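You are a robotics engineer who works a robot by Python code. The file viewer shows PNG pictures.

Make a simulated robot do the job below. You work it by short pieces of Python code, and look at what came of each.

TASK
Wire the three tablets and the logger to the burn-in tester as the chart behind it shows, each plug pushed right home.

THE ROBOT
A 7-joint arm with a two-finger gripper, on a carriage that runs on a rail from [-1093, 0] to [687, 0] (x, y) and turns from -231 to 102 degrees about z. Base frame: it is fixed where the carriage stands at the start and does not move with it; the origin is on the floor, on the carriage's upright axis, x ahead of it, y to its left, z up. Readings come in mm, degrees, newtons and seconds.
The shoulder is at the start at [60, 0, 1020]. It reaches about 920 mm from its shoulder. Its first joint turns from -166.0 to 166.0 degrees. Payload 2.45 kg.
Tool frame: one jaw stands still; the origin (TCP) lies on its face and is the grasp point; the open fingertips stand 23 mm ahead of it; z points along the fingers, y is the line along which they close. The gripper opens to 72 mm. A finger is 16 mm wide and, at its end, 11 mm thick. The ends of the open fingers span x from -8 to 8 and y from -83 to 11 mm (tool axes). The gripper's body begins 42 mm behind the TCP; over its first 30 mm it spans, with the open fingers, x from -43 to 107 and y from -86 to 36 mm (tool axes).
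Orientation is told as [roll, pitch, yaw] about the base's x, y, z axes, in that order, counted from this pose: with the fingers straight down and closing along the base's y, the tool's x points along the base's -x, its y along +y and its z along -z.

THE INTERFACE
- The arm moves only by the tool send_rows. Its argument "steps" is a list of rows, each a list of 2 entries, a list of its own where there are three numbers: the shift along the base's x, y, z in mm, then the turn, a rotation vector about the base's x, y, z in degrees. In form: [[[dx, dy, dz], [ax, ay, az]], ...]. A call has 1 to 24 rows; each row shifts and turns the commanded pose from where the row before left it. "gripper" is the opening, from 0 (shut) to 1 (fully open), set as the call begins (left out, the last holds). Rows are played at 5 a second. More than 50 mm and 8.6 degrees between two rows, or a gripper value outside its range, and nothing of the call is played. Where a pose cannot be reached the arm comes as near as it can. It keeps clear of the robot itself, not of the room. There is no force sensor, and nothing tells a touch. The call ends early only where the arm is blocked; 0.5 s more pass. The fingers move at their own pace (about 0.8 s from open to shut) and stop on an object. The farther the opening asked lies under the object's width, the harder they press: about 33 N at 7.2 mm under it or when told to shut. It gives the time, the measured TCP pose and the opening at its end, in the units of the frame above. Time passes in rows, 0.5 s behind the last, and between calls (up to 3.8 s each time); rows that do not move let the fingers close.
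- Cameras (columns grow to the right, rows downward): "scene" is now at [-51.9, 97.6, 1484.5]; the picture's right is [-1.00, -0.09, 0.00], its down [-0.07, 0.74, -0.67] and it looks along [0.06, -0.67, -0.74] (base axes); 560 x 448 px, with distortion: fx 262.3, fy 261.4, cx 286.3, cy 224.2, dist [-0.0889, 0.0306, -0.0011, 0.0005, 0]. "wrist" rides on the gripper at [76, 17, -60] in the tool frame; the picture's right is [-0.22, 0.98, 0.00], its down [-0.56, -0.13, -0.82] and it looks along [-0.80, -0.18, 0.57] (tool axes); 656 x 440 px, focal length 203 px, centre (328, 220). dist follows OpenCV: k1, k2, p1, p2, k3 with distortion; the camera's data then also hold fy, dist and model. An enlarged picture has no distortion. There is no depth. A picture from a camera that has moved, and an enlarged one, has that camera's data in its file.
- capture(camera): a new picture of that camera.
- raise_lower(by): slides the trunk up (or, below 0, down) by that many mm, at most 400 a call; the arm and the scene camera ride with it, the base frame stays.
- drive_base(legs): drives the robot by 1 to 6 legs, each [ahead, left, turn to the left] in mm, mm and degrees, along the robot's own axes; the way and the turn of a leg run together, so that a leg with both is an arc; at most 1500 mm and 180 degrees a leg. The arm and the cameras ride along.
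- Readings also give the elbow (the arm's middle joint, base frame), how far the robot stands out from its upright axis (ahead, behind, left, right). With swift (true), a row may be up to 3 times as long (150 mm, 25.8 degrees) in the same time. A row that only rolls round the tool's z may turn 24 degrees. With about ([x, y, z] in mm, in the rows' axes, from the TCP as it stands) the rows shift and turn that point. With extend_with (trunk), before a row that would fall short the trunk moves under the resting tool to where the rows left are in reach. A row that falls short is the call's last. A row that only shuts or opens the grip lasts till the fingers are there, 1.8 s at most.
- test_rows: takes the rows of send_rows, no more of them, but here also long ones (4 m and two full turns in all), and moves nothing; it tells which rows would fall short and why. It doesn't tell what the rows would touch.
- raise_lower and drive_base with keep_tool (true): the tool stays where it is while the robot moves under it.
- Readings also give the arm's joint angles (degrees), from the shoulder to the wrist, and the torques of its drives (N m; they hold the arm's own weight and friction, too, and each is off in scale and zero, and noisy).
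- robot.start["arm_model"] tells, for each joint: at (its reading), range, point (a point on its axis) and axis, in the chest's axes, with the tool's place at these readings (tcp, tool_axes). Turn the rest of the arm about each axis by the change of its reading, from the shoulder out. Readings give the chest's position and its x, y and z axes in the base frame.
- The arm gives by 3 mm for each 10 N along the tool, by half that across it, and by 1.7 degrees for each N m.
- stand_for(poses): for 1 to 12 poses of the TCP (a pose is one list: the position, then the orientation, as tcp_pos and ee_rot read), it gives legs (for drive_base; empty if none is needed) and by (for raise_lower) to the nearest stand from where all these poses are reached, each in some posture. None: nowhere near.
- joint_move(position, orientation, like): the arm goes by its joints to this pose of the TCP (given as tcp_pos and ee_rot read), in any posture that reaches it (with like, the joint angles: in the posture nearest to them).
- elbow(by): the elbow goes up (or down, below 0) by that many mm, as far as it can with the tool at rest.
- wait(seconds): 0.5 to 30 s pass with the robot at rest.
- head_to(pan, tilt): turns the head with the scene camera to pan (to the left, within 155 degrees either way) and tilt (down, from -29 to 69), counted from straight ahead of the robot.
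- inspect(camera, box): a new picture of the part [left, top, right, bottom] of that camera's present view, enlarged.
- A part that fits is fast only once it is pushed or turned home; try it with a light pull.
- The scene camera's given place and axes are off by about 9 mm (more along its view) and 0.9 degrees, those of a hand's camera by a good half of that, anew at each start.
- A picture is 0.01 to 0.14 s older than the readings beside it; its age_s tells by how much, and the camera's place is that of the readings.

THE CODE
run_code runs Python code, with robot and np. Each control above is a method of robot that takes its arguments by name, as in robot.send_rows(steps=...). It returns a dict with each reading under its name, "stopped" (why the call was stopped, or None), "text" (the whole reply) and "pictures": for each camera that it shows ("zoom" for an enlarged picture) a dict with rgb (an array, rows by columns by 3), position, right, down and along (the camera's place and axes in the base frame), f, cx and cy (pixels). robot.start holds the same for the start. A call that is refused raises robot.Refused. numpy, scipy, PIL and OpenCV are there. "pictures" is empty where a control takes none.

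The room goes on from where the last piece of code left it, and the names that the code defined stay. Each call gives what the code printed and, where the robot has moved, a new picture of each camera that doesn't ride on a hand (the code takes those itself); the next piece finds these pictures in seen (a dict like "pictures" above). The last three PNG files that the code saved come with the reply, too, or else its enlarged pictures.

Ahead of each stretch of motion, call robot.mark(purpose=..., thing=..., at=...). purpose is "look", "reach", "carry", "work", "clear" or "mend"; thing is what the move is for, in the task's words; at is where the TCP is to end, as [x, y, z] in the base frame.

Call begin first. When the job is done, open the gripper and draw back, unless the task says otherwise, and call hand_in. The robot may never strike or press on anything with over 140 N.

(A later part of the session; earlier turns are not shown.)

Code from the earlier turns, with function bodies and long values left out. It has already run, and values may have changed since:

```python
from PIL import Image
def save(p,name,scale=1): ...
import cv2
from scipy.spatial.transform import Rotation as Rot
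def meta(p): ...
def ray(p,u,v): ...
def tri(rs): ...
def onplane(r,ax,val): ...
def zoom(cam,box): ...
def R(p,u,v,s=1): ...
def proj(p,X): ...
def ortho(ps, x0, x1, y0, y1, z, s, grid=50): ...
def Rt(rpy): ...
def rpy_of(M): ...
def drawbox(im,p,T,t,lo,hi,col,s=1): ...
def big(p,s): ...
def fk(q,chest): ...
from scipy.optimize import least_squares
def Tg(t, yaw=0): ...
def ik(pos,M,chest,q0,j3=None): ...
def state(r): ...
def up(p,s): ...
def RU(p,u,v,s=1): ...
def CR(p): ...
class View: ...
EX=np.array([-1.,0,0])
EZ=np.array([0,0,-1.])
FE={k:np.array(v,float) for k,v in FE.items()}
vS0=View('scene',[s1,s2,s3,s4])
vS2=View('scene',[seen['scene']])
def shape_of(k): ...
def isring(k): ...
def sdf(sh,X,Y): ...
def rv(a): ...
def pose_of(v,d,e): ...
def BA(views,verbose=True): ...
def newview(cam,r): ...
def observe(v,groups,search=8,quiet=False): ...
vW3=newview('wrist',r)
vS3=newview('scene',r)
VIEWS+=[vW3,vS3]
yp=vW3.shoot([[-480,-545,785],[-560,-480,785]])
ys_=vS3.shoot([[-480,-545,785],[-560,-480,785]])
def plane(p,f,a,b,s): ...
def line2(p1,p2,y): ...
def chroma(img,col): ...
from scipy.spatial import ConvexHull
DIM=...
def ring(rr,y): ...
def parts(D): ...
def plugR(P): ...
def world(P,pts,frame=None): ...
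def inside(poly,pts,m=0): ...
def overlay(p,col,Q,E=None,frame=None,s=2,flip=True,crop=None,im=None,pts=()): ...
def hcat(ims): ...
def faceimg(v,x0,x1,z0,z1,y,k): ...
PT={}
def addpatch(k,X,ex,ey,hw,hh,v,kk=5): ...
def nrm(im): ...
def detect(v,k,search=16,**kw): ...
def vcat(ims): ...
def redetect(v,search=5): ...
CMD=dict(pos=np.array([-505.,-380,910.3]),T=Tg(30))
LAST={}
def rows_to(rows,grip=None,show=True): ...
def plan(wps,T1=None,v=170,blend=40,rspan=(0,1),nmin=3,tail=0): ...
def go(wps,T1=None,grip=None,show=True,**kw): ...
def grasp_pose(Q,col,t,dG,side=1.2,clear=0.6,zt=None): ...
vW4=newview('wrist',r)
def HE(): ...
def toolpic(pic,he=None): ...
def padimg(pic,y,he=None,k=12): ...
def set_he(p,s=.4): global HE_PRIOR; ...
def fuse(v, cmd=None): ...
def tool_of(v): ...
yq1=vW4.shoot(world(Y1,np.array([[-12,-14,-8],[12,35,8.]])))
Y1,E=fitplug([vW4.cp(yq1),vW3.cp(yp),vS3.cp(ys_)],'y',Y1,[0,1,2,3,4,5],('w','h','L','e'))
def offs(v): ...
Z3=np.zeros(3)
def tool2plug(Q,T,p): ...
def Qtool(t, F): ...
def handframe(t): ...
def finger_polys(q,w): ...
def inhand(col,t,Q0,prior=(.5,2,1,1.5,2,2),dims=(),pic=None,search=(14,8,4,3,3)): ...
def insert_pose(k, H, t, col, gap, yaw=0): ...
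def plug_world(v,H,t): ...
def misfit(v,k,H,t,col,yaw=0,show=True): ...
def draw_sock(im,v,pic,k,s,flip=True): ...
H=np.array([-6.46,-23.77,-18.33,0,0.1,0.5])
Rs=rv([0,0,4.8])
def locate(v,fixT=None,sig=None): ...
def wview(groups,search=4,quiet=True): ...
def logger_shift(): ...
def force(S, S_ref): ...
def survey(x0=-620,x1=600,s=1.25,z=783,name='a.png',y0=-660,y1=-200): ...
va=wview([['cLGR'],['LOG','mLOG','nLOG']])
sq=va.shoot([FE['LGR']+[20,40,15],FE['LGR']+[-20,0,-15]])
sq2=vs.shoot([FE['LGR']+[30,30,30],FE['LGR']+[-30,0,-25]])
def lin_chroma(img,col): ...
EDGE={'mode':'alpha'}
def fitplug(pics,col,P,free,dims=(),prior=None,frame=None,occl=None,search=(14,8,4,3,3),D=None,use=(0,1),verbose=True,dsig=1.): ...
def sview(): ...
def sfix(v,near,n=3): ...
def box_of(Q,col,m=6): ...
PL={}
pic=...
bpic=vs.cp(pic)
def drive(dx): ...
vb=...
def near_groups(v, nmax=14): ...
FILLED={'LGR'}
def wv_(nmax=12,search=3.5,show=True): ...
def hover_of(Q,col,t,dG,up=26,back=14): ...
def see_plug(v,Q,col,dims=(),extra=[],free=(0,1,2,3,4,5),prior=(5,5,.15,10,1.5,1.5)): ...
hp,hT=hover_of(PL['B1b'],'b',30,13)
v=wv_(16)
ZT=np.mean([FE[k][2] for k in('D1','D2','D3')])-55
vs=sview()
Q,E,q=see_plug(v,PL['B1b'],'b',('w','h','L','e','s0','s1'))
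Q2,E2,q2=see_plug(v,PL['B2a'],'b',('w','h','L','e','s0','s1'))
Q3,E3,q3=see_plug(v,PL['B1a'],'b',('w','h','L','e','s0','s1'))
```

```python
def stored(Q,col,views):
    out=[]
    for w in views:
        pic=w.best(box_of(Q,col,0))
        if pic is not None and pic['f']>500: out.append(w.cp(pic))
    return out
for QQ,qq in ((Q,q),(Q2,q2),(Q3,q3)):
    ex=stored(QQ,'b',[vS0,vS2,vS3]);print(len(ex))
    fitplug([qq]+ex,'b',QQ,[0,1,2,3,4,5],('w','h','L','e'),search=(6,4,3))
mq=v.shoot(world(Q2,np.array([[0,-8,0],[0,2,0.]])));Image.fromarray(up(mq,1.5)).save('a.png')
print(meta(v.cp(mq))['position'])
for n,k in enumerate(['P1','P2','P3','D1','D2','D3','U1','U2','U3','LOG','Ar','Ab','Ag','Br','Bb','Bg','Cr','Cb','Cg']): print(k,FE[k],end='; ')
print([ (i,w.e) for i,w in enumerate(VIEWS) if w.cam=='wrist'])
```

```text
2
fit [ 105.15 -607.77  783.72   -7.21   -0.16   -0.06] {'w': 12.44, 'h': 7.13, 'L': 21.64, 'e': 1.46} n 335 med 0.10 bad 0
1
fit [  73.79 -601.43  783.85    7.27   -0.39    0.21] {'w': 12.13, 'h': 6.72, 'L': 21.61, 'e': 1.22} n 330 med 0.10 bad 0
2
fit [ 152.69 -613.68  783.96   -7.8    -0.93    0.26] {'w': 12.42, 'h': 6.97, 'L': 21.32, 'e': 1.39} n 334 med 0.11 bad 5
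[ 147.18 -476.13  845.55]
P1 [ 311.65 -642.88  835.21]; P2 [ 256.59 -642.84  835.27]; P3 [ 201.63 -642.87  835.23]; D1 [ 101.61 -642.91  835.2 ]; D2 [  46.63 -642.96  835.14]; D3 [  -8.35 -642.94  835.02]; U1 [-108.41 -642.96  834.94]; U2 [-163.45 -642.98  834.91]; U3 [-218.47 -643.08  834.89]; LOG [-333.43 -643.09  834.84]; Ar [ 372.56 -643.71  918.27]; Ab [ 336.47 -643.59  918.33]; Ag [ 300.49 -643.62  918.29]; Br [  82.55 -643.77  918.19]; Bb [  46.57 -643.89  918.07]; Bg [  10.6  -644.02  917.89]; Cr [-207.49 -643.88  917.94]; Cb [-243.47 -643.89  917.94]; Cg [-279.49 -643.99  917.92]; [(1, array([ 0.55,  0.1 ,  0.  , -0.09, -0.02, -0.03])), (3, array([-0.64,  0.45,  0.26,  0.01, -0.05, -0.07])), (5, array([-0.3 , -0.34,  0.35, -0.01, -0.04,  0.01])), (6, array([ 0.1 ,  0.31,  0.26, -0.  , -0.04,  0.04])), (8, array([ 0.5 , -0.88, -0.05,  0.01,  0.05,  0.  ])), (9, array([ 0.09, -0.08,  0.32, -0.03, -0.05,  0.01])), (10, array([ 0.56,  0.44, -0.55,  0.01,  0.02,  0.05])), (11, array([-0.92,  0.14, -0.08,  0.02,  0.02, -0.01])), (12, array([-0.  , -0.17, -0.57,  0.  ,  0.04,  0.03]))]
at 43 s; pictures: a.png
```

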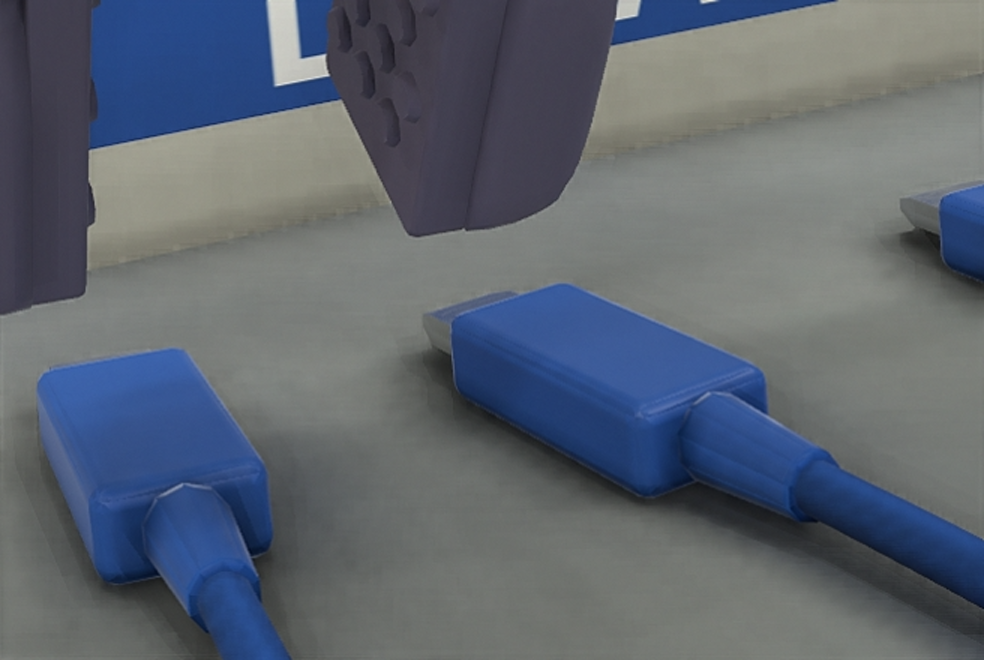

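```python
ZT=780.3
DIM['b'].update(mL=6.5,mw=7.6,mh=1.6,s0=2.95,s1=2.3)
CUR={}
def pick(v,Q,E,col,t,dG,clear=.5,side=1.5,via=None):
    for k in('w','h','L'): DIM[col][k]=float(E[k])
    dp,dR=offs(v);g,T=grasp_pose(Q,col,t,dG,side=side,clear=clear)
    go(([] if via is None else [g-dp+via])+[g-dp],dR.T@T,v=75,show=False)
    F=T.T@(Q[:3]-g);F[1]=-(DIM[col]['w']/2-.55);H0=Qtool(t,F)
    rows_to([(Z3,Z3)],grip=0)
    H,q=inhand(col,t,H0,prior=(.3,1.5,1,1.5,2,1.5 if DIM[col]['box'] else .01))
    print('  expected',H0[:3]);CUR.update(col=col,t=t,H=H,H0=H0,im=overlay(q,col,H,frame=handframe(t),s=1.5,crop=110))
def carry(k,thing,via,gap=7,v=140,yaw=0,blend=40,rspan=(.15,.85),bias=Z3):
    H=CUR['H'].copy();H[3:]*=.7
    ip,iT=insert_pose(k,H,CUR['t'],CUR['col'],gap,yaw);ip=ip+bias;CUR['k']=k;CUR['thing']=thing
    robot.mark(purpose='carry',thing=thing,at=[float(a) for a in ip])
    go([w(CMD['pos'],ip) for w in via]+[ip],iT,v=v,rspan=rspan,blend=blend)
def aim(refit=True,name='a.png'):
    col,t,k=CUR['col'],CUR['t'],CUR['k'];v=wv_()
    H,q=inhand(col,t,CUR['H'],prior=(.3,.5,.5,1,1.5,1 if DIM[col]['box'] else .01),search=(8,4,3,3))
    if refit: CUR['H']=H
    e,a=misfit(v,k,CUR['H'],t,col);CUR.update(e=e,a=a,v=v,q=q,Hn=H)
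    im=draw_sock(overlay(q,col,CUR['H'],frame=handframe(t),s=1.5),v,q,k,1.5)
    Image.fromarray(hcat([CUR['im'],im[60:560,180:800]])).save(name);return v
Q,E,q=see_plug(v,Q,'b',('w','h','L'),prior=(5,5,.3,10,1.5,1.5))
pick(v,Q,E,'b',30,13)
carry('D1','blue data lead plug to DATA 1',[lambda p,ip:p+[0,8,30],lambda p,ip:ip+[0,16,-2]])
v=aim();CUR['Sref']=v.S
```

```text
fit [ 105.04 -608.12  783.55   -7.28    0.09    0.  ] {'w': 12.4, 'h': 7.02, 'L': 21.78} n 242 med 0.09 bad 0
t 45.4 cmd [ 116.54 -583.28  805.65] read-cmd [-1.14  0.38  0.25] [-0.33  0.22 -0.22] w 11.2 
  q [-11.8  22.7   5.7 111.4 -45.4  26.   50.6] tau [ -0.19 -18.46   1.23  -6.83  -0.24  -0.29   0.  ] 
fit [ -5.91 -25.99 -22.19   0.24  -0.6   -0.35] {} n 132 med 0.12 bad 0
  expected [ -5.65 -25.22 -21.17]
t 46.7 cmd [ 107.69 -603.6   857.55] read-cmd [-1.69 -1.2   0.45] [-0.12  0.1  -0.23] w 11.2 
  q [ -1.1  21.2  15.9 103.9 -36.5  34.2  27.3] tau [ -0.08 -18.37   0.79  -7.82  -0.38  -0.41   0.03] 
dropped uD 5.6
  seen lD tD D2 D3 rD rP P3 nP3 nD3 uP nP2 worst 2.3 true-cmd [-1.07 -0.54  0.36] [-0.04  0.05 -0.25]
fit [ -5.89 -26.1  -22.2    0.37  -0.78  -0.79] {} n 120 med 0.18 bad 1
tip-socket (side,out,up) [-1.19  6.36  0.41] yaw,pitch,roll [-0.05 -0.4  -0.5 ] | true-cmd [-1.07 -0.54  0.36] [-0.04  0.05 -0.25]
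at 47 s; pictures: scene, a.png
```

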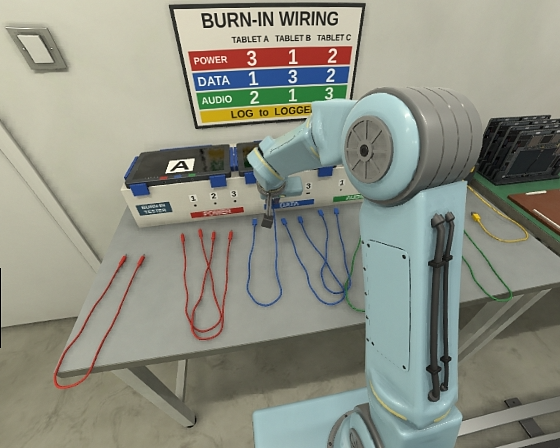

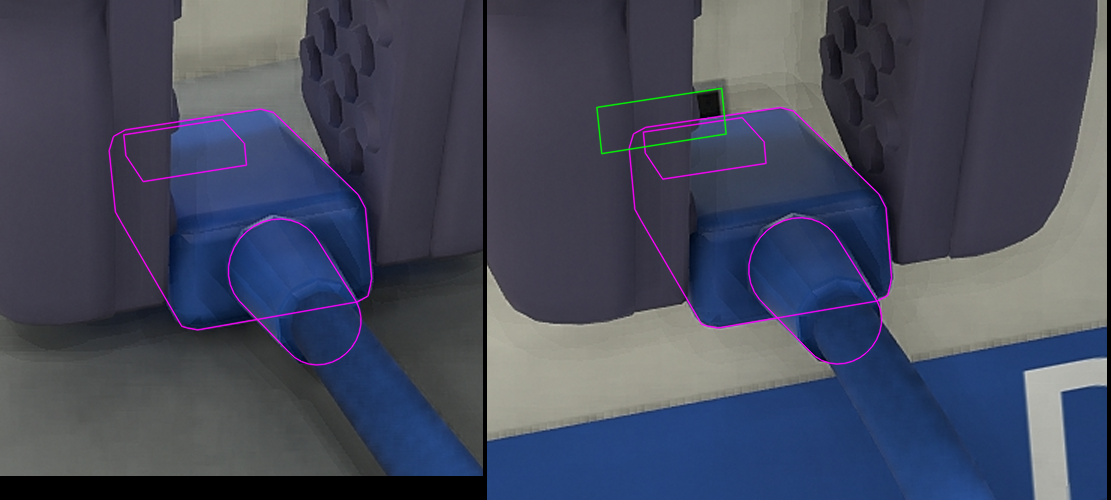

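```python
def close_in(gap=1.2,gain=1.):
    e=CUR['e'];d=np.array([-gain*e[0],gap-e[1],-gain*e[2]])
    robot.mark(purpose='work',thing=CUR['thing'].replace(' to ',' into ')+', push home',at=[float(a) for a in CMD['pos']+d+[0,-gap-DIM[CUR['col']]['mL'],0]])
    rows_to([(d*[.75,.5,.75],Z3),(d*[.25,.5,.25],Z3)],show=False)
def status(name='a.png',n=8):
    col,t,k=CUR['col'],CUR['t'],CUR['k'];v=wv_(n,search=5,show=False)
    H,q=inhand(col,t,CUR['H'],prior=(.3,1.5,1,1.5,3,1.5 if DIM[col]['box'] else .01),search=(10,6,3,3))
    Fw,Rw=plug_world(v,CUR['H'],t);Fn,_=plug_world(v,H,t);T,p=tool_of(v);F=force(v.S,CUR['Sref'])
    print('  body front - socket',Fw-FE[k],'(refit',Fn-FE[k],') lag',p-CMD['pos'],'F',F,'n',len(v.obs))
    CUR.update(gapb=(Fw-FE[k])[1],gapn=(Fn-FE[k])[1],off=Fw-FE[k],lag=p-CMD['pos'],F=F,v=v,Hn=H,q=q)
    if name: Image.fromarray(draw_sock(overlay(q,col,CUR['H'],frame=handframe(t),s=1.5),v,q,k,1.5)[60:560,180:800]).save(name)
    return v
close_in();v=aim();CUR['Sref']=v.S;CUR['lag0']=offs(v)[0]
```

```text
dropped uD 6.2
  seen lD tD nD2 D2 nD3 D3 rP P3 nP3 rD uP worst 2.3 true-cmd [-1.97 -0.61  0.35] [-0.09  0.06 -0.3 ]
fit [ -5.88 -26.16 -22.16   0.47  -1.01  -1.14] {} n 122 med 0.21 bad 0
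tip-socket (side,out,up) [-0.91  1.06  0.08] yaw,pitch,roll [ 0.01 -0.68 -0.84] | true-cmd [-1.97 -0.61  0.35] [-0.09  0.06 -0.3 ]
at 47 s; pictures: scene, a.png
```

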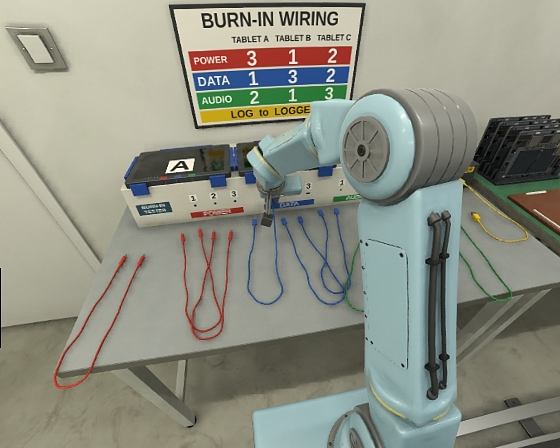

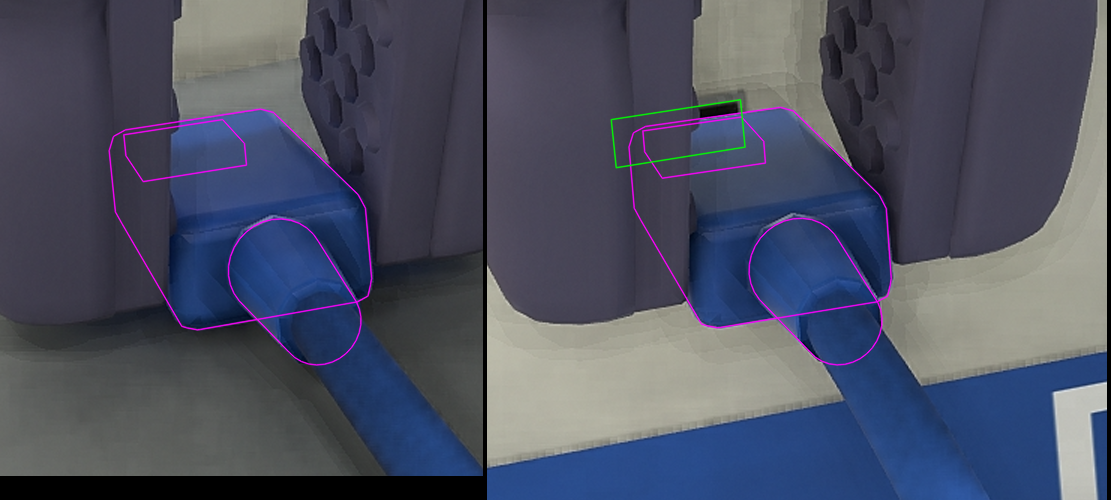

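```python
e=CUR['e']
rows_to([(np.array([-e[0],-.3,-e[2]]),Z3),(np.array([0,-1.7,0]),Z3),(np.array([0,-4,0]),Z3),(np.array([0,-4,0]),Z3)])
v=status()
```

```text
t 48.6 cmd [ 109.79 -618.76  857.05] read-cmd [-1.99  1.56 -0.95] [ 0.38  0.19 -0.18] w 11.2 
  q [  0.4  23.1  18.1 101.  -38.4  36.5  26.9] tau [  0.09 -18.8    1.28 -10.49  -0.91  -1.98  -0.01] 
dropped uD 5.7
fit [ -5.9  -26.14 -22.26   0.42  -0.68  -0.69] {} n 123 med 0.11 bad 1
  body front - socket [ 0.13  0.31 -0.24] (refit [ 0.1   0.33 -0.33] ) lag [-1.86  1.96  0.4 ] F [ 0.98 -9.75  0.91] n 7
at 49 s; pictures: scene, a.png
```

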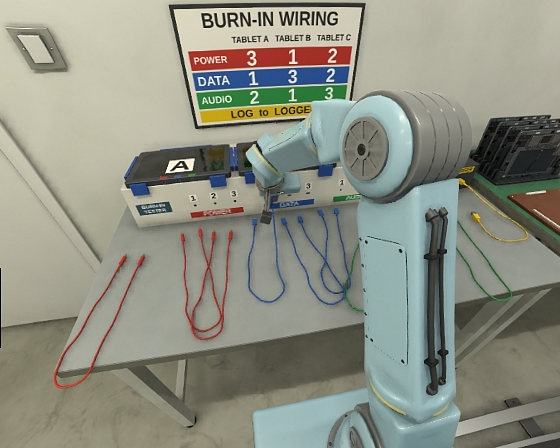

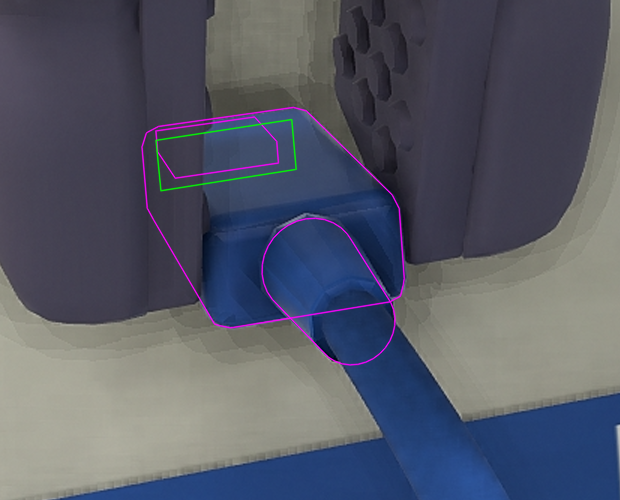

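```python
FE.pop('uD');[w.obs.pop('uD',None) for w in VIEWS]
rows_to([(np.array([0,-3.,0]),Z3)])
v=status()
```

```text
t 49.0 cmd [ 109.79 -621.76  857.05] read-cmd [-2.99  3.16  1.05] [ 0.38  0.19 -0.18] w 11.2 
  q [  0.4  23.4  18.1 100.6 -38.3  36.8  26.6] tau [  1.05 -18.73   1.42 -11.98  -0.89  -2.18  -0.09] 
fit [ -5.92 -26.21 -22.29   0.41  -0.68  -0.69] {} n 121 med 0.11 bad 2
  body front - socket [ 0.14 -1.45 -0.26] (refit [ 0.09 -1.5  -0.39] ) lag [-1.85  3.22  0.35] F [  0.64 -11.3    1.91] n 8
at 49 s; pictures: scene, a.png
```

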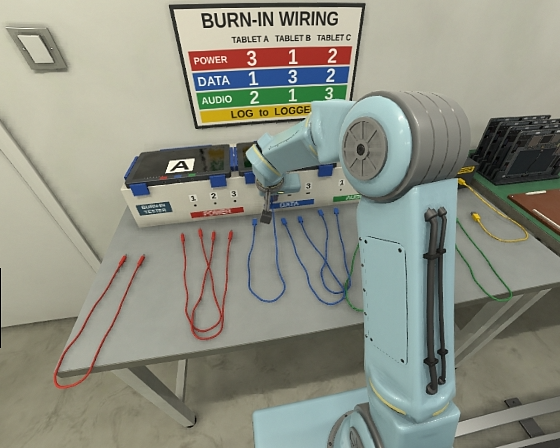

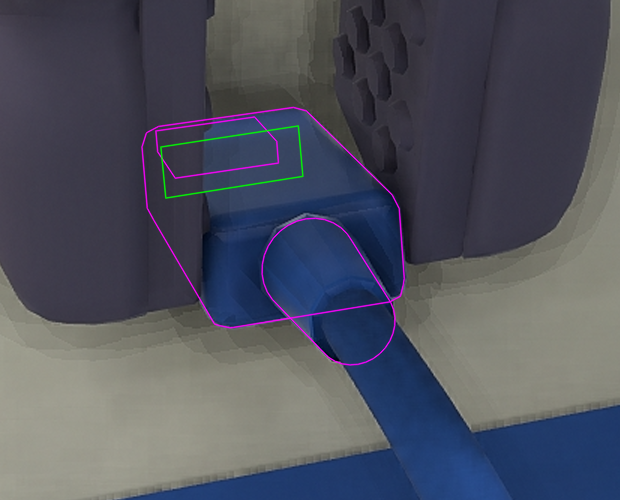

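```python
rows_to([(np.array([0,-3.,0]),Z3)])
v=status()
print({k:np.round((v.n(FE[k])[0]-o['xy'])/o['sig'],1) for k,o in v.obs.items()})
```

```text
t 49.4 cmd [ 109.79 -624.76  857.05] read-cmd [-2.99  5.86  1.15] [ 0.78  0.28 -0.23] w 11.2 
  q [  0.4  23.6  18.2 100.1 -38.2  37.6  26.2] tau [  0.08 -18.13   0.82 -14.51  -1.4   -3.74  -0.15] 
fit [ -5.94 -26.31 -22.32   0.5   -0.7   -0.62] {} n 119 med 0.10 bad 2
  body front - socket [ 0.13 -1.58 -0.26] (refit [ 0.07 -1.72 -0.42] ) lag [-1.82  5.94  0.52] F [  2.67 -21.42   0.88] n 8
{'lD': array([-0.3, -0.4]), 'tD': array([-0.2,  0.8]), 'nD2': array([-0.3,  0.3]), 'D2': array([0.5, 0.6]), 'nD3': array([-0.3, -0.5]), 'rP': array([ 3.3, -1.1]), 'nP3': array([-0.5, -0.3]), 'P3': array([-0.8,  0.4])}
at 50 s; pictures: scene, a.png
```

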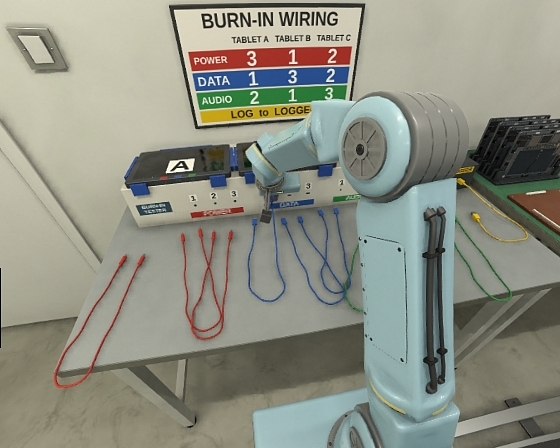

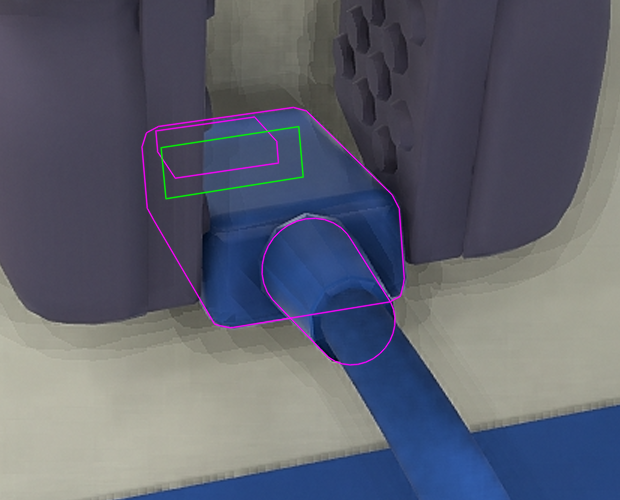

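```python
g0=CUR['gapb']
rows_to([(np.array([0,4.,0]),Z3),(np.array([0,3.6,0]),Z3)])
v=status();print('moved out',CUR['gapb']-g0)
```

```text
t 50.1 cmd [ 109.79 -617.16  857.05] read-cmd [-3.09 -1.34  0.75] [-0.12  0.28 -0.03] w 11.2 
  q [  0.3  23.1  17.9 101.1 -38.4  35.9  27.2] tau [  0.47 -20.12   1.91  -7.95  -0.24  -0.55   0.  ] 
fit [ -5.91 -26.14 -22.3    0.43  -0.61  -0.52] {} n 122 med 0.13 bad 2
  body front - socket [ 0.12 -1.63 -0.24] (refit [ 0.09 -1.6  -0.38] ) lag [-1.89 -1.47  0.28] F [-0.39  0.71  2.65] n 8
moved out -0.04879058433425598
at 50 s; pictures: scene, a.png
```

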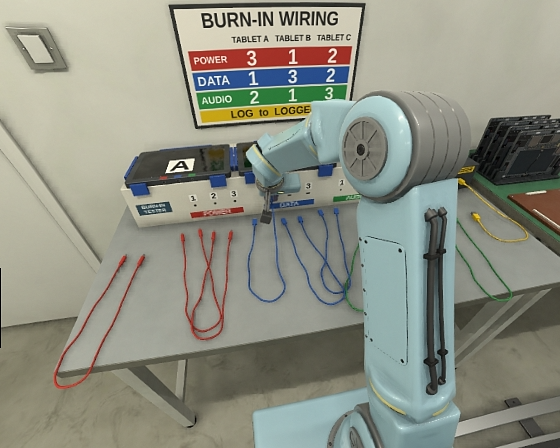

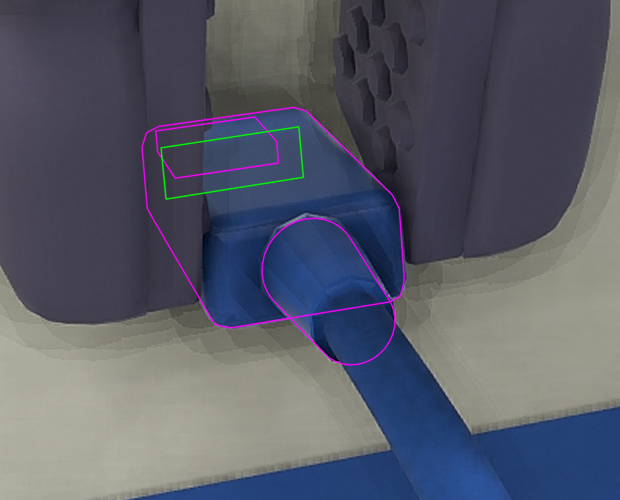

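```python
rows_to([(np.array([0,1.,0]),Z3)],show=False)
v=status(None);print('moved out',CUR['gapb']-g0);assert CUR['gapb']-g0<0.3
SEAT={}
def release(wopen=None):
    col=CUR['col'];k=CUR['k'];FILLED.add(k);SEAT[k]=dict(col=col,D=dict(DIM[col]))
    robot.mark(purpose='clear',thing=CUR['thing'].replace(' to ',' in '),at=[float(a) for a in CMD['pos']-24*CMD['T'][:,2]])
    rows_to([(Z3,Z3)],grip=wopen or DIM[col]['w']+6,show=False)
def out_pt(d=24): return CMD['pos']+1.5*CMD['T'][:,1]-d*CMD['T'][:,2]
def reach(Q,col,t,dG,thing,via,grip,v=200,blend=25,up=26,back=14,rspan=(.1,.9),leave=True):
    hp,hT=hover_of(Q,col,t,dG,up,back)
    robot.mark(purpose='reach',thing=thing,at=[float(a) for a in grasp_pose(Q,col,t,dG)[0]])
    o=out_pt();go(([o] if leave else [])+[w(o,hp) for w in via]+[hp],hT,grip=grip,v=v,blend=blend,rspan=rspan)
def check_seat(k,views,free=(1,),s=2):
    col=SEAT[k]['col'];Q0=np.r_[FE[k]+[0,.3,0],4.8 if k=='LGR' else 0,0,0];pics=[];oc=[]
    for w in views:
        pic=w.shoot(box_of(Q0,col,2));pics.append(w.cp(pic));oc.append(finger_polys(toolpic(pic),0) if w.cam=='wrist' else None)
    Q,E=fitplug(pics,col,Q0,[0,1,2,3,4],D=SEAT[k]['D'],prior=(.03,5,.03,.5,.5,1),occl=oc,search=(10,6,3,3),verbose=False)
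    print(k,'body-face gap',Q[:3]-FE[k],Q[3:],'n',E['n'],'med %.2f'%E['med'])
    return hcat([overlay(p,col,Q,E,s=s if w.cam=='wrist' else 4,flip=w.cam=='wrist',crop=40) for p,w in zip(pics,views)])
release()
reach(PL['B2b'],'b',30,13,'blue data lead plug for DATA 3',[lambda o,h:np.array([h[0]+12,h[1]-8,o[2]])],18,v=150)
v=wv_()
Q,E,q=see_plug(v,PL['B2b'],'b',('w','h','L'),prior=(5,5,.3,10,1.5,1.5))
Image.fromarray(hcat([overlay(q,'b',Q,E,crop=30),check_seat('D1',[v])])).save('a.png');Image.fromarray(up(v.pics[0],1.4)).save('b.png')
```

```text
fit [ -5.91 -26.08 -22.28   0.4   -0.62  -0.6 ] {} n 125 med 0.11 bad 2
  body front - socket [ 0.15 -1.61 -0.25] (refit [ 0.12 -1.52 -0.37] ) lag [-1.95 -2.33  0.16] F [-0.17  4.27  2.25] n 8
moved out -0.022512120416422476
t 52.9 cmd [  32.13 -561.58  830.82] read-cmd [-1.43 -0.32  0.18] [-0.01  0.61 -0.37] w 18.4 
  q [ 10.8  16.7  18.2 116.6 -30.7  22.2  20.9] tau [ -0.11 -15.93   0.8   -6.56  -0.24  -0.43  -0.02] 
  seen tD lD nD1 lU U1 tU U2 nU1 nU2 rP P3 nP3 worst 3.0 true-cmd [-1.3  -1.26  1.42] [ 0.1   0.43 -0.28]
fit [  25.14 -600.86  783.78    0.43    0.     -0.04] {'w': 12.35, 'h': 7.0, 'L': 21.58} n 244 med 0.09 bad 0
D1 body-face gap [ 0.    0.48 -0.04] [0.3  0.18 0.  ] n 143 med 0.22
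at 53 s; pictures: scene, a.png, b.png
```

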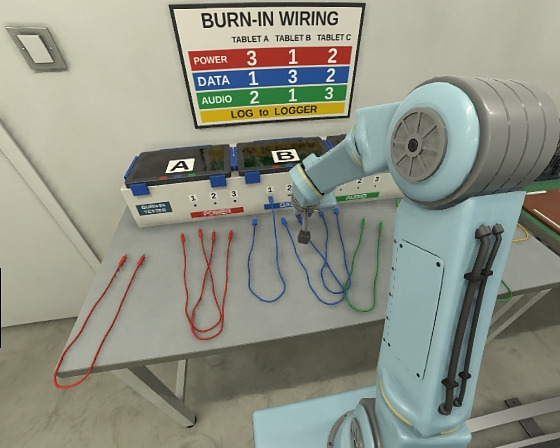

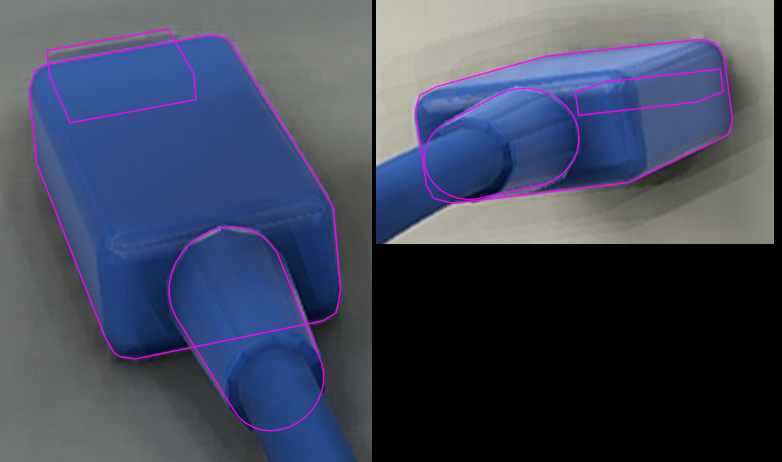

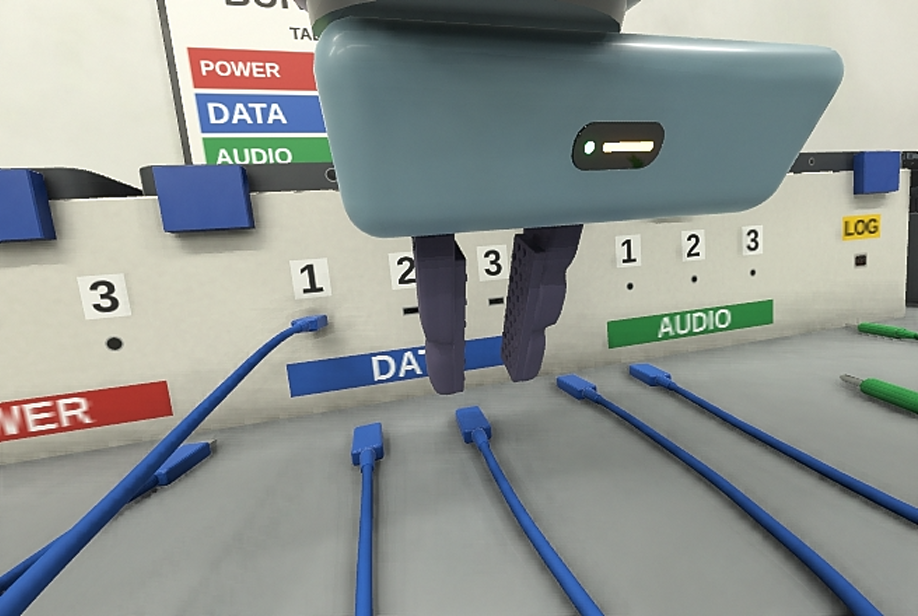

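```python
def pick(v,Q,E,col,t,dG,clear=.4,side=1.5,via=None):
    for k in('w','h','L'): DIM[col][k]=float(E[k])
    dp,dR=offs(v);g,T=grasp_pose(Q,col,t,dG,side=side,clear=clear)
    go(([] if via is None else [g-dp+via])+[g-dp],dR.T@T,v=75,show=False)
    rows_to([(Z3,Z3)],grip=0)
    w=wv_(10);T,p=tool_of(w);F=T.T@(Q[:3]-p);side_=-F[1]-DIM[col]['w']/2;F[1]=-(DIM[col]['w']/2-.55);H0=Qtool(t,F)
    H0[4]=Rot.from_matrix(Tg(t)@T.T@plugR(Q)).as_euler('ZXY',degrees=True)[1]
    H,q=inhand(col,t,H0,prior=(.3,.04,.2,1.,1.,1. if DIM[col]['box'] else .01))
    print('  expected',H0,'side gap was %.2f'%side_,'tip over table %.2f'%((p+T@np.array([8,0,23.]))[2]-ZT))
    CUR.update(col=col,t=t,H=H,H0=H0,im=overlay(q,col,H,frame=handframe(t),s=1.5,crop=110))
def aim(refit=True,name='a.png'):
    col,t,k=CUR['col'],CUR['t'],CUR['k'];v=wv_()
    H,q=inhand(col,t,CUR['H'],prior=(.3,.02,.3,.7,1.,1 if DIM[col]['box'] else .01),search=(8,4,3,3))
    if refit: CUR['H']=H
    e,a=misfit(v,k,CUR['H'],t,col,show=False);print('  tip-socket',e,'angles',a);CUR.update(e=e,a=a,v=v,q=q,Hn=H,Sref=v.S,lag0=offs(v)[0])
    im=draw_sock(overlay(q,col,CUR['H'],frame=handframe(t),s=1.5),v,q,k,1.5)
    Image.fromarray(hcat([CUR['im'],im[60:560,180:800]])).save(name);return v
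def status(name='a.png',n=8):
    col,t,k=CUR['col'],CUR['t'],CUR['k'];v=wv_(n,search=6,show=False)
    pic=zoom('wrist',[268,128,378,202]);q=toolpic(pic)
    H,E=fitplug([q],col,CUR['H'],[0,1,2,3,4],prior=(.3,.5,.5,1,2,1),frame=handframe(t),occl=[finger_polys(q,0)],search=(10,6,3,3),verbose=False)
    Fw,Rw=plug_world(v,CUR['H'],t);T,p=tool_of(v);F=force(v.S,CUR['Sref'])
    print('  front-socket',Fw-FE[k],'slip',(H-CUR['H'])[:5],'lag',p-CMD['pos'],'F',F,'n',len(v.obs))
    CUR.update(gapb=(Fw-FE[k])[1],off=Fw-FE[k],lag=p-CMD['pos'],F=F,v=v,Hn=H,q=q)
    if name: Image.fromarray(draw_sock(overlay(q,col,CUR['H'],frame=handframe(t),s=1.5),v,q,k,1.5)[60:560,180:800]).save(name)
    return v
def yrows(ds): return [(np.array([0,-float(d),0]),Z3) for d in ds]
def push(over=5.):
    e=CUR['e'];tot=e[1]+DIM[CUR['col']]['mL']+over;first=max(0,min(.4,e[1]-.5));rest=tot-first-1.8;n=int(np.ceil(rest/4.5))
    rows_to([(np.array([-e[0],-first,-e[2]]),Z3)]+yrows([1.8]+[rest/n]*n),show=False)
    status('b.png')
def seat_and_pull(step=1.5,maxF=32):
    for i in range(4):
        g=CUR['gapb'];assert -CUR['F'][1]<maxF
        rows_to(yrows([step]),show=False);status('b.png')
        if g-CUR['gapb']<.25: break
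    else: raise RuntimeError('still moving')
    g=CUR['gapb'];assert g<1.3,'not home'
    back=CUR['lag'][1]-CUR['lag0'][1]+1.9
    rows_to(yrows([-back/2]*2),show=False);status(None);print('  PULL moved out %.2f'%(CUR['gapb']-g));assert CUR['gapb']-g<.3,'came loose'
pick(v,Q,E,'b',30,13.5)
carry('D3','blue data lead plug to DATA 3',[lambda p,ip:p+[-2,8,30],lambda p,ip:ip+[5,14,-2]])
aim();close_in();v=aim()
```

```text
t 54.9 cmd [  33.93 -574.01  803.2 ] read-cmd [-1.13  0.21 -0.1 ] [-0.2   0.43 -0.31] w 11.1 
  q [  7.2  20.3  14.2 116.5 -32.6  17.6  25.4] tau [ -0.6  -16.4    1.87  -5.68  -0.09  -0.38  -0.03] 
dropped rP 5.0
  seen tD lD lU U1 tU U2 uU P3 nP3 worst 2.0 true-cmd [-1.41 -1.17  1.17] [-0.07  0.41 -0.26]
fit [ -5.45 -25.56 -20.49   0.73   0.01  -0.93] {} n 115 med 0.11 bad 2
  expected [ -5.63 -25.56 -20.67   0.     0.18   0.  ] side gap was 1.41 tip over table 0.17
t 56.5 cmd [  -2.44 -603.92  855.44] read-cmd [-1.66 -0.28  0.96] [0.01 0.21 0.11] w 11.1 
  q [ 16.7  20.   21.1 106.8 -28.1  29.7  10.4] tau [ -0.59 -17.87   1.54  -7.16  -0.34  -0.57   0.02] 
  seen nD2 D2 lU tD nD1 nU1 U1 nU2 Br lD tU worst 3.7 true-cmd [-1.44 -0.63  0.15] [-0.03  0.11  0.03]
fit [ -5.43 -25.56 -20.45   0.79  -0.3   -1.62] {} n 108 med 0.15 bad 0
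  tip-socket [-1.41  6.35  0.26] angles [ 0.32 -0.33 -0.85]
  seen nD2 D2 lU tD nD1 Br nU1 U1 nU2 lD tU worst 3.8 true-cmd [-1.71 -0.53  0.04] [-0.07  0.15  0.04]
fit [ -5.41 -25.57 -20.25   0.91  -0.94  -2.03] {} n 111 med 0.22 bad 0
  tip-socket [-0.24  1.29  0.19] angles [ 0.46 -1.01 -1.23]
at 57 s; pictures: scene, a.png
```

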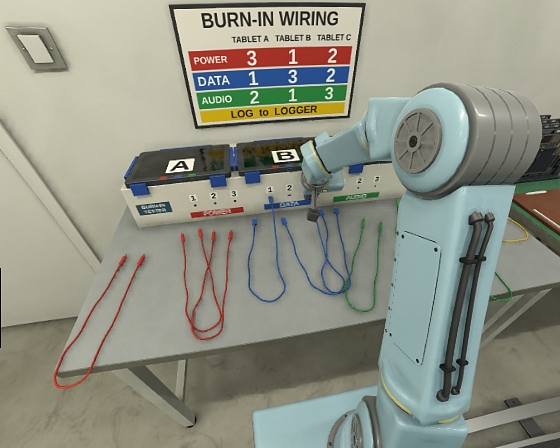

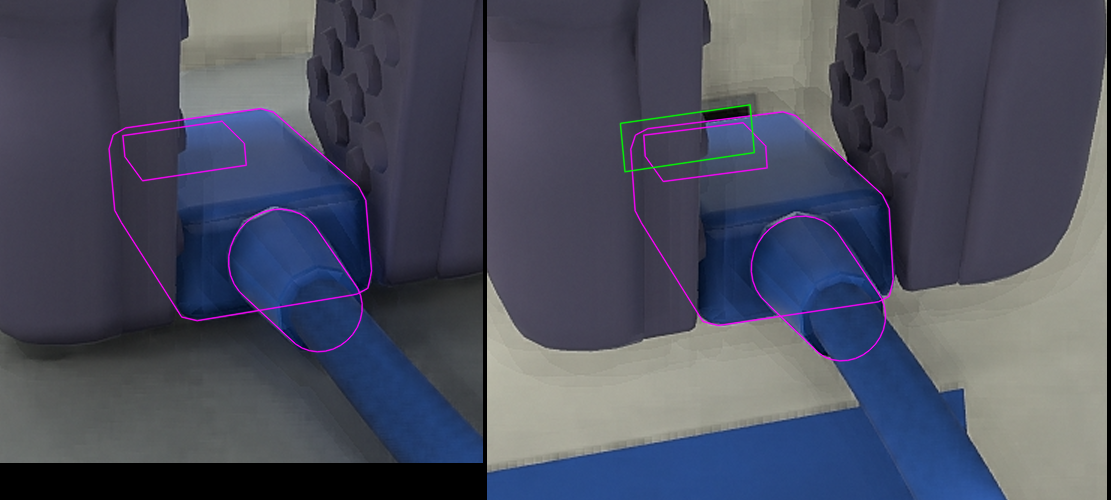

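```python
CUR['H']=np.array([-5.5,-25.56,-20.52,.4,0,-.5]);CUR['e'],_=misfit(v,'D3',CUR['H'],30,'b')
push();seat_and_pull()
```

```text
tip-socket (side,out,up) [-0.4   1.29 -0.19] yaw,pitch,roll [-0.07 -0.08  0.31] | true-cmd [-1.71 -0.53  0.04] [-0.07  0.15  0.04]
  front-socket [0.33 0.13 0.03] slip [ 0.02 -0.11  0.1   0.35 -0.4 ] lag [-1.31  4.36  0.36] F [ -0.73 -14.71   1.95] n 7
  front-socket [0.34 0.06 0.03] slip [ 0.01 -0.14  0.09  0.34 -0.41] lag [-1.27  5.67  0.49] F [  0.06 -20.29   1.66] n 7
  front-socket [0.33 0.06 0.03] slip [ 0.01 -0.14  0.1   0.33 -0.41] lag [-1.36 -2.22  0.25] F [0.75 5.21 2.77] n 7
  PULL moved out -0.00
at 59 s; pictures: scene, b.png
```

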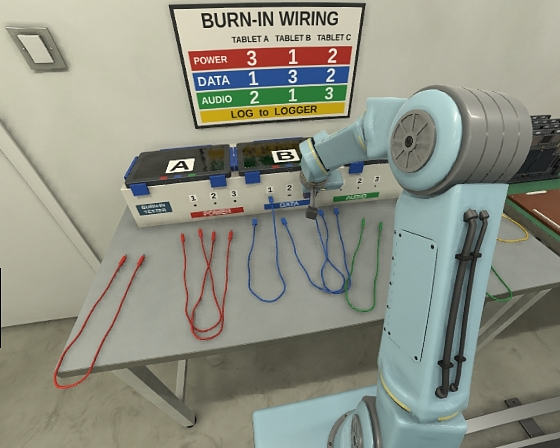

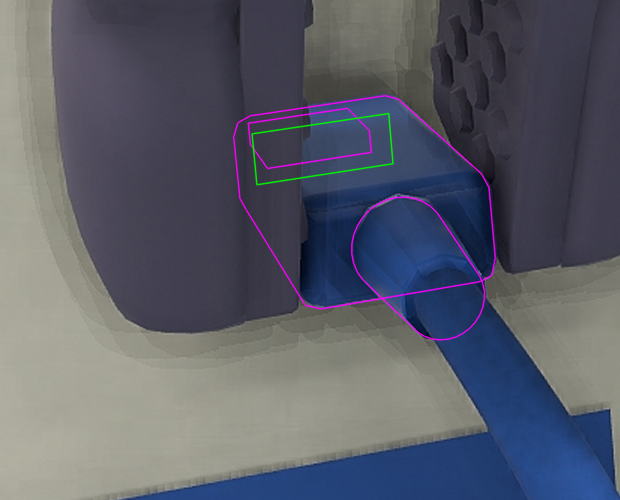

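```python
GIVE={'y':.55,'b':.3,'r':.6,'g':.6}
def pick(v,Q,E,col,t,dG,clear=.45,side=1.5,via=None):
    for k in('w','h','L'): DIM[col][k]=float(E[k])
    dp,dR=offs(v);g,T=grasp_pose(Q,col,t,dG,side=side,clear=clear)
    go(([] if via is None else [g-dp+via])+[g-dp],dR.T@T,v=75,show=False)
    rows_to([(Z3,Z3)],grip=0)
    w=wv_(10);T,p=tool_of(w);F=T.T@(Q[:3]-p);side_=-F[1]-DIM[col]['w']/2;F[1]=-(DIM[col]['w']/2-GIVE[col]);H0=Qtool(t,F)
    H0[4]=Rot.from_matrix(Tg(t)@T.T@plugR(Q)).as_euler('ZXY',degrees=True)[1]
    H,q=inhand(col,t,H0,prior=(.3,.04,.2,1.,1.,1. if DIM[col]['box'] else .01))
    print('  expected',H0,'side gap was %.2f'%side_,'tip over table %.2f'%((p+T@np.array([8,0,23.]))[2]-ZT))
    CUR.update(col=col,t=t,H=H if not DIM[col]['box'] else (H*.35+H0*.65),H0=H0,Hg=H,im=overlay(q,col,H,frame=handframe(t),s=1.5,crop=110))
def aim(name='a.png',refit=None):
    col,t,k=CUR['col'],CUR['t'],CUR['k'];v=wv_()
    H,q=inhand(col,t,CUR['Hg'],prior=(.3,.02,.3,.7,1.,1 if DIM[col]['box'] else .01),search=(8,4,3,3))
    if refit or (refit is None and (np.abs(H-CUR['Hg'])[:5]>np.array([.4,.4,.4,1.2,1.5])).any()): CUR['H']=H;print('  in-hand pose taken anew')
    e,a=misfit(v,k,CUR['H'],t,col,show=False);print('  tip-socket',e,'angles',a);CUR.update(e=e,a=a,v=v,q=q,Hn=H,Sref=v.S,lag0=offs(v)[0])
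    im=draw_sock(overlay(q,col,CUR['H'],frame=handframe(t),s=1.5),v,q,k,1.5)
    Image.fromarray(hcat([CUR['im'],im[60:560,180:800]])).save(name);return v
def look(Q0,col,seats=(),dims=('w','h','L')):
    v=wv_();Q,E,q=see_plug(v,Q0,col,dims,prior=(5,5,.3,10,1.5,1.5))
    Image.fromarray(hcat([overlay(q,col,Q,E,crop=30)]+[check_seat(k,[v]) for k in seats])).save('a.png');Image.fromarray(up(v.pics[0],1.4)).save('b.png')
    return v,Q,E
release()
reach(PL['B3b'],'b',30,13.5,'blue data lead plug for DATA 2',[lambda o,h:np.array([h[0]+25,h[1]-4,o[2]])],18,v=150)
v,Q,E=look(PL['B3b'],'b',['D3'])
```

```text
t 62.4 cmd [ -75.5  -582.53  830.82] read-cmd [-2.2   0.23 -0.22] [-0.16  0.21  0.3 ] w 18.5 
  q [ 18.1  19.3  13.3 112.2 -27.9  23.2  18.7] tau [ -0.43 -18.31   0.92  -7.61  -0.25  -0.35   0.06] 
dropped Bg 4.6
  seen rD nD3 D2 nD2 U3 nU3 rU LOG Bb nLOG mLOG worst 1.5 true-cmd [-1.36 -0.56 -0.44] [-0.16  0.17  0.19]
fit [ -91.22 -619.37  783.77  -12.89   -0.07   -0.08] {'w': 12.31, 'h': 7.04, 'L': 21.51} n 235 med 0.07 bad 0
D3 body-face gap [0.01 0.07 0.02] [0.67 0.66 0.  ] n 184 med 0.70
at 62 s; pictures: scene, a.png, b.png
```

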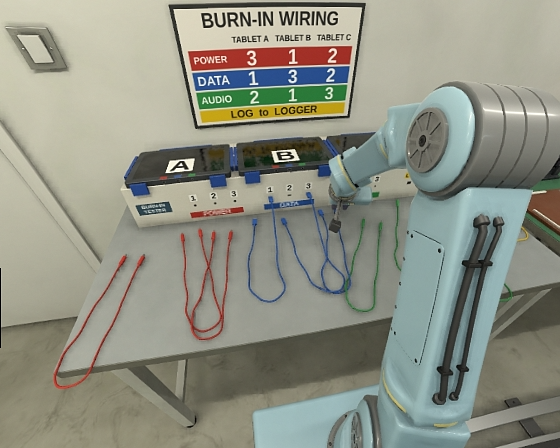

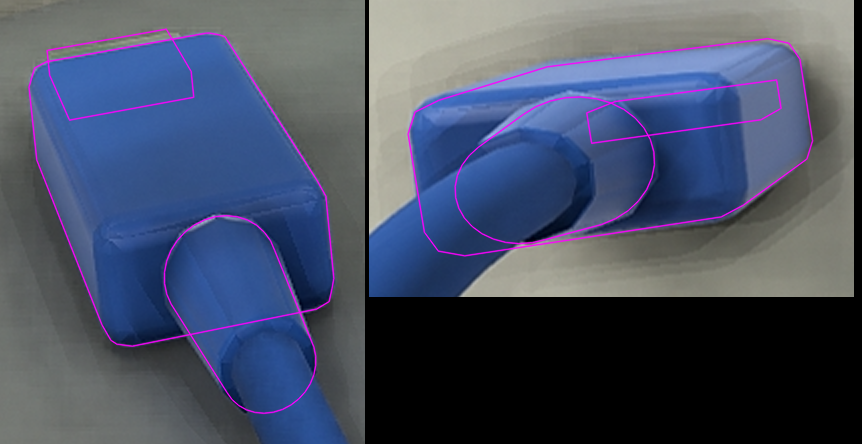

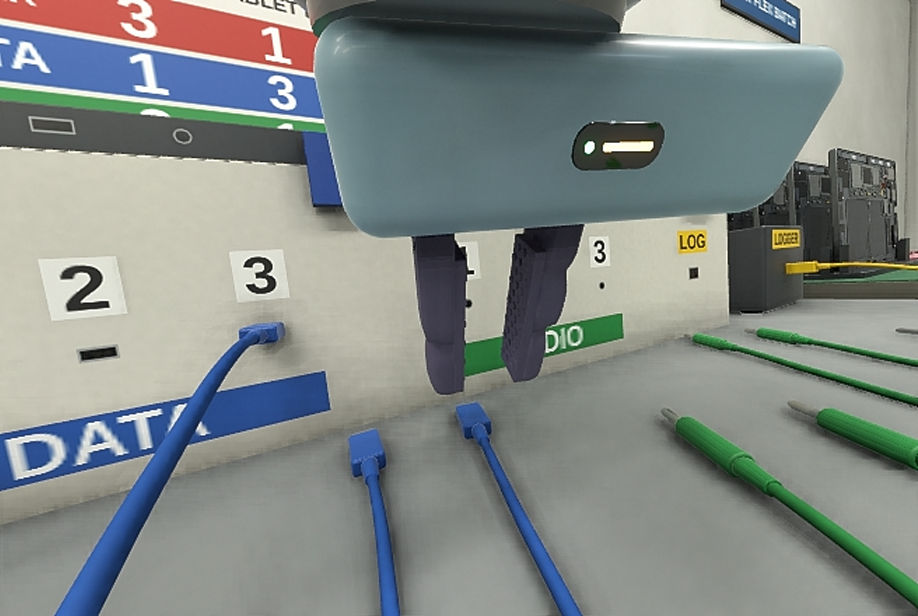

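```python
pick(v,Q,E,'b',30,13.5)
carry('D2','blue data lead plug to DATA 2',[lambda p,ip:np.array([p[0]+20,-580,886]),lambda p,ip:np.array([ip[0]-2,-582,886]),lambda p,ip:ip+[0,12,2]],v=150,blend=35)
aim();close_in();v=aim()
```

```text
t 64.2 cmd [ -76.69 -595.59  805.11] read-cmd [-1.91 -0.91 -0.11] [ 0.18  0.27 -0.02] w 11.2 
  q [ 16.8  23.2  12.1 111.2 -31.7  21.   24. ] tau [ -0.05 -19.33   1.61  -6.99  -0.12  -0.25  -0.07] 
  seen rD nD3 uU U3 rU LOG D2 Bg worst 1.9 true-cmd [-1.52 -0.8  -0.32] [0.32 0.26 0.03]
fit [ -5.59 -25.48 -20.78   0.58  -0.6    0.77] {} n 120 med 0.10 bad 1
  expected [ -5.86 -25.48 -20.85   0.    -0.52   0.  ] side gap was 1.25 tip over table 0.54
t 66.5 cmd [  52.39 -604.14  856.15] read-cmd [-2.19 -0.86 -0.55] [-0.28  0.28 -0.01] w 11.2 
  q [  9.   20.3  19.7 106.1 -32.4  31.   19.3] tau [ -0.07 -18.57   1.74  -7.25  -0.17  -0.56   0.08] 
dropped rP 6.6
  seen nD1 tD rD lU U1 nP3 P3 nU1 nU2 tU worst 1.2 true-cmd [-0.98  0.66  0.42] [-0.26  0.22  0.04]
fit [ -5.52 -25.48 -20.78   0.6   -0.59   0.85] {} n 112 med 0.15 bad 0
  tip-socket [-1.04  7.56  0.6 ] angles [ 0.1  -0.42  0.3 ]
dropped rP 5.9
  seen nD1 tD nD3 rD lU nP3 P3 nU1 U1 tU worst 4.8 true-cmd [-1.48 -0.01  0.28] [-0.21  0.21 -0.  ]
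fit [ -5.5  -25.48 -20.58   0.69  -1.21   0.63] {} n 117 med 0.20 bad 0
  tip-socket [-0.52  0.56 -0.17] angles [ 0.06 -0.37  0.29]
at 67 s; pictures: scene, a.png
```

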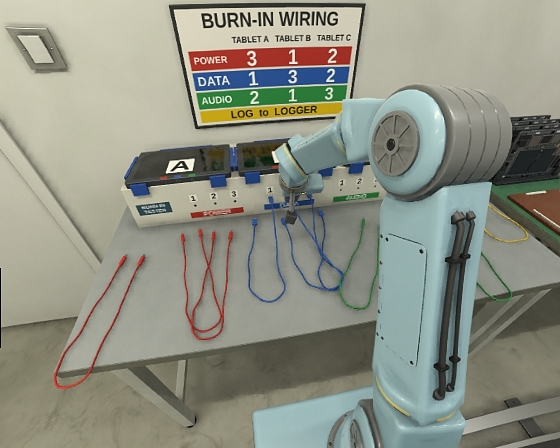

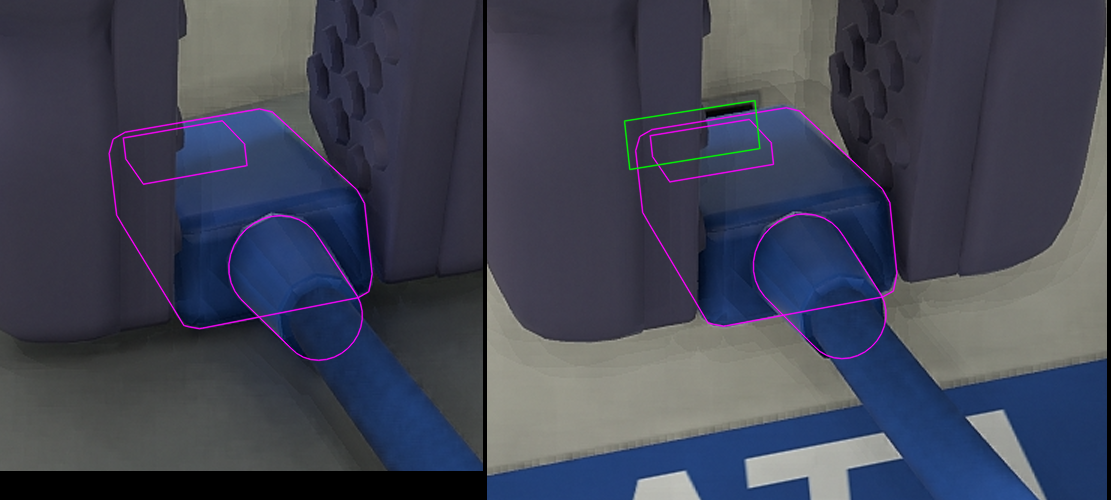

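```python
FE.pop('rP');[w.obs.pop('rP',None) for w in VIEWS]
push();seat_and_pull()
release()
reach(PL['B2a'],'b',20,12,'free plug of the DATA 3 lead, for tablet B',[],17,v=110,up=72,back=14)
v=wv_();Image.fromarray(up(v.pics[0],1.5)).save('b.png')
Q,E,q=see_plug(v,PL['B2a'],'b',('w','h','L'),prior=(5,5,.3,10,1.5,1.5));Image.fromarray(hcat([overlay(q,'b',Q,E,crop=30),check_seat('D2',[v])])).save('a.png')
vs=survey(-450,450,1.6,name='c.png')
```

```text
front-socket [ 0.14  0.11 -0.14] slip [ 0.14 -0.24  0.17  0.33 -0.79] lag [-1.25  4.87  0.44] F [  1.26 -15.2    2.27] n 6
  front-socket [ 0.15  0.1  -0.14] slip [ 0.13 -0.25  0.16  0.32 -0.79] lag [-1.22  6.3   0.5 ] F [  0.72 -19.52   1.66] n 6
  front-socket [ 0.19  0.12 -0.16] slip [ 0.11 -0.28  0.15  0.28 -0.78] lag [-1.29 -1.56  0.13] F [0.31 5.74 1.39] n 6
  PULL moved out 0.02
t 71.9 cmd [  76.92 -567.    877.25] read-cmd [-0.82 -1.6   0.25] [-0.24  0.35 -0.06] w 17.3 
  q [ 13.9  18.3  28.8 103.8 -29.3  47.6   3.8] tau [ -0.37 -16.24   2.03  -8.12  -0.27  -0.26   0.02] 
  seen nD3 lU U1 lD P3 nP3 nP2 P2 uP tP nU1 worst 0.7 true-cmd [-1.49 -1.32  0.7 ] [-0.15  0.35 -0.1 ]
fit [  73.41 -601.95  783.85    5.43    0.28    0.15] {'w': 12.35, 'h': 6.86, 'L': 21.63} n 287 med 0.09 bad 0
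D2 body-face gap [ 0.03 -0.41 -0.01] [0.2  0.36 0.  ] n 86 med 0.32
at 72 s; pictures: scene, b.png, a.png, c.png
```

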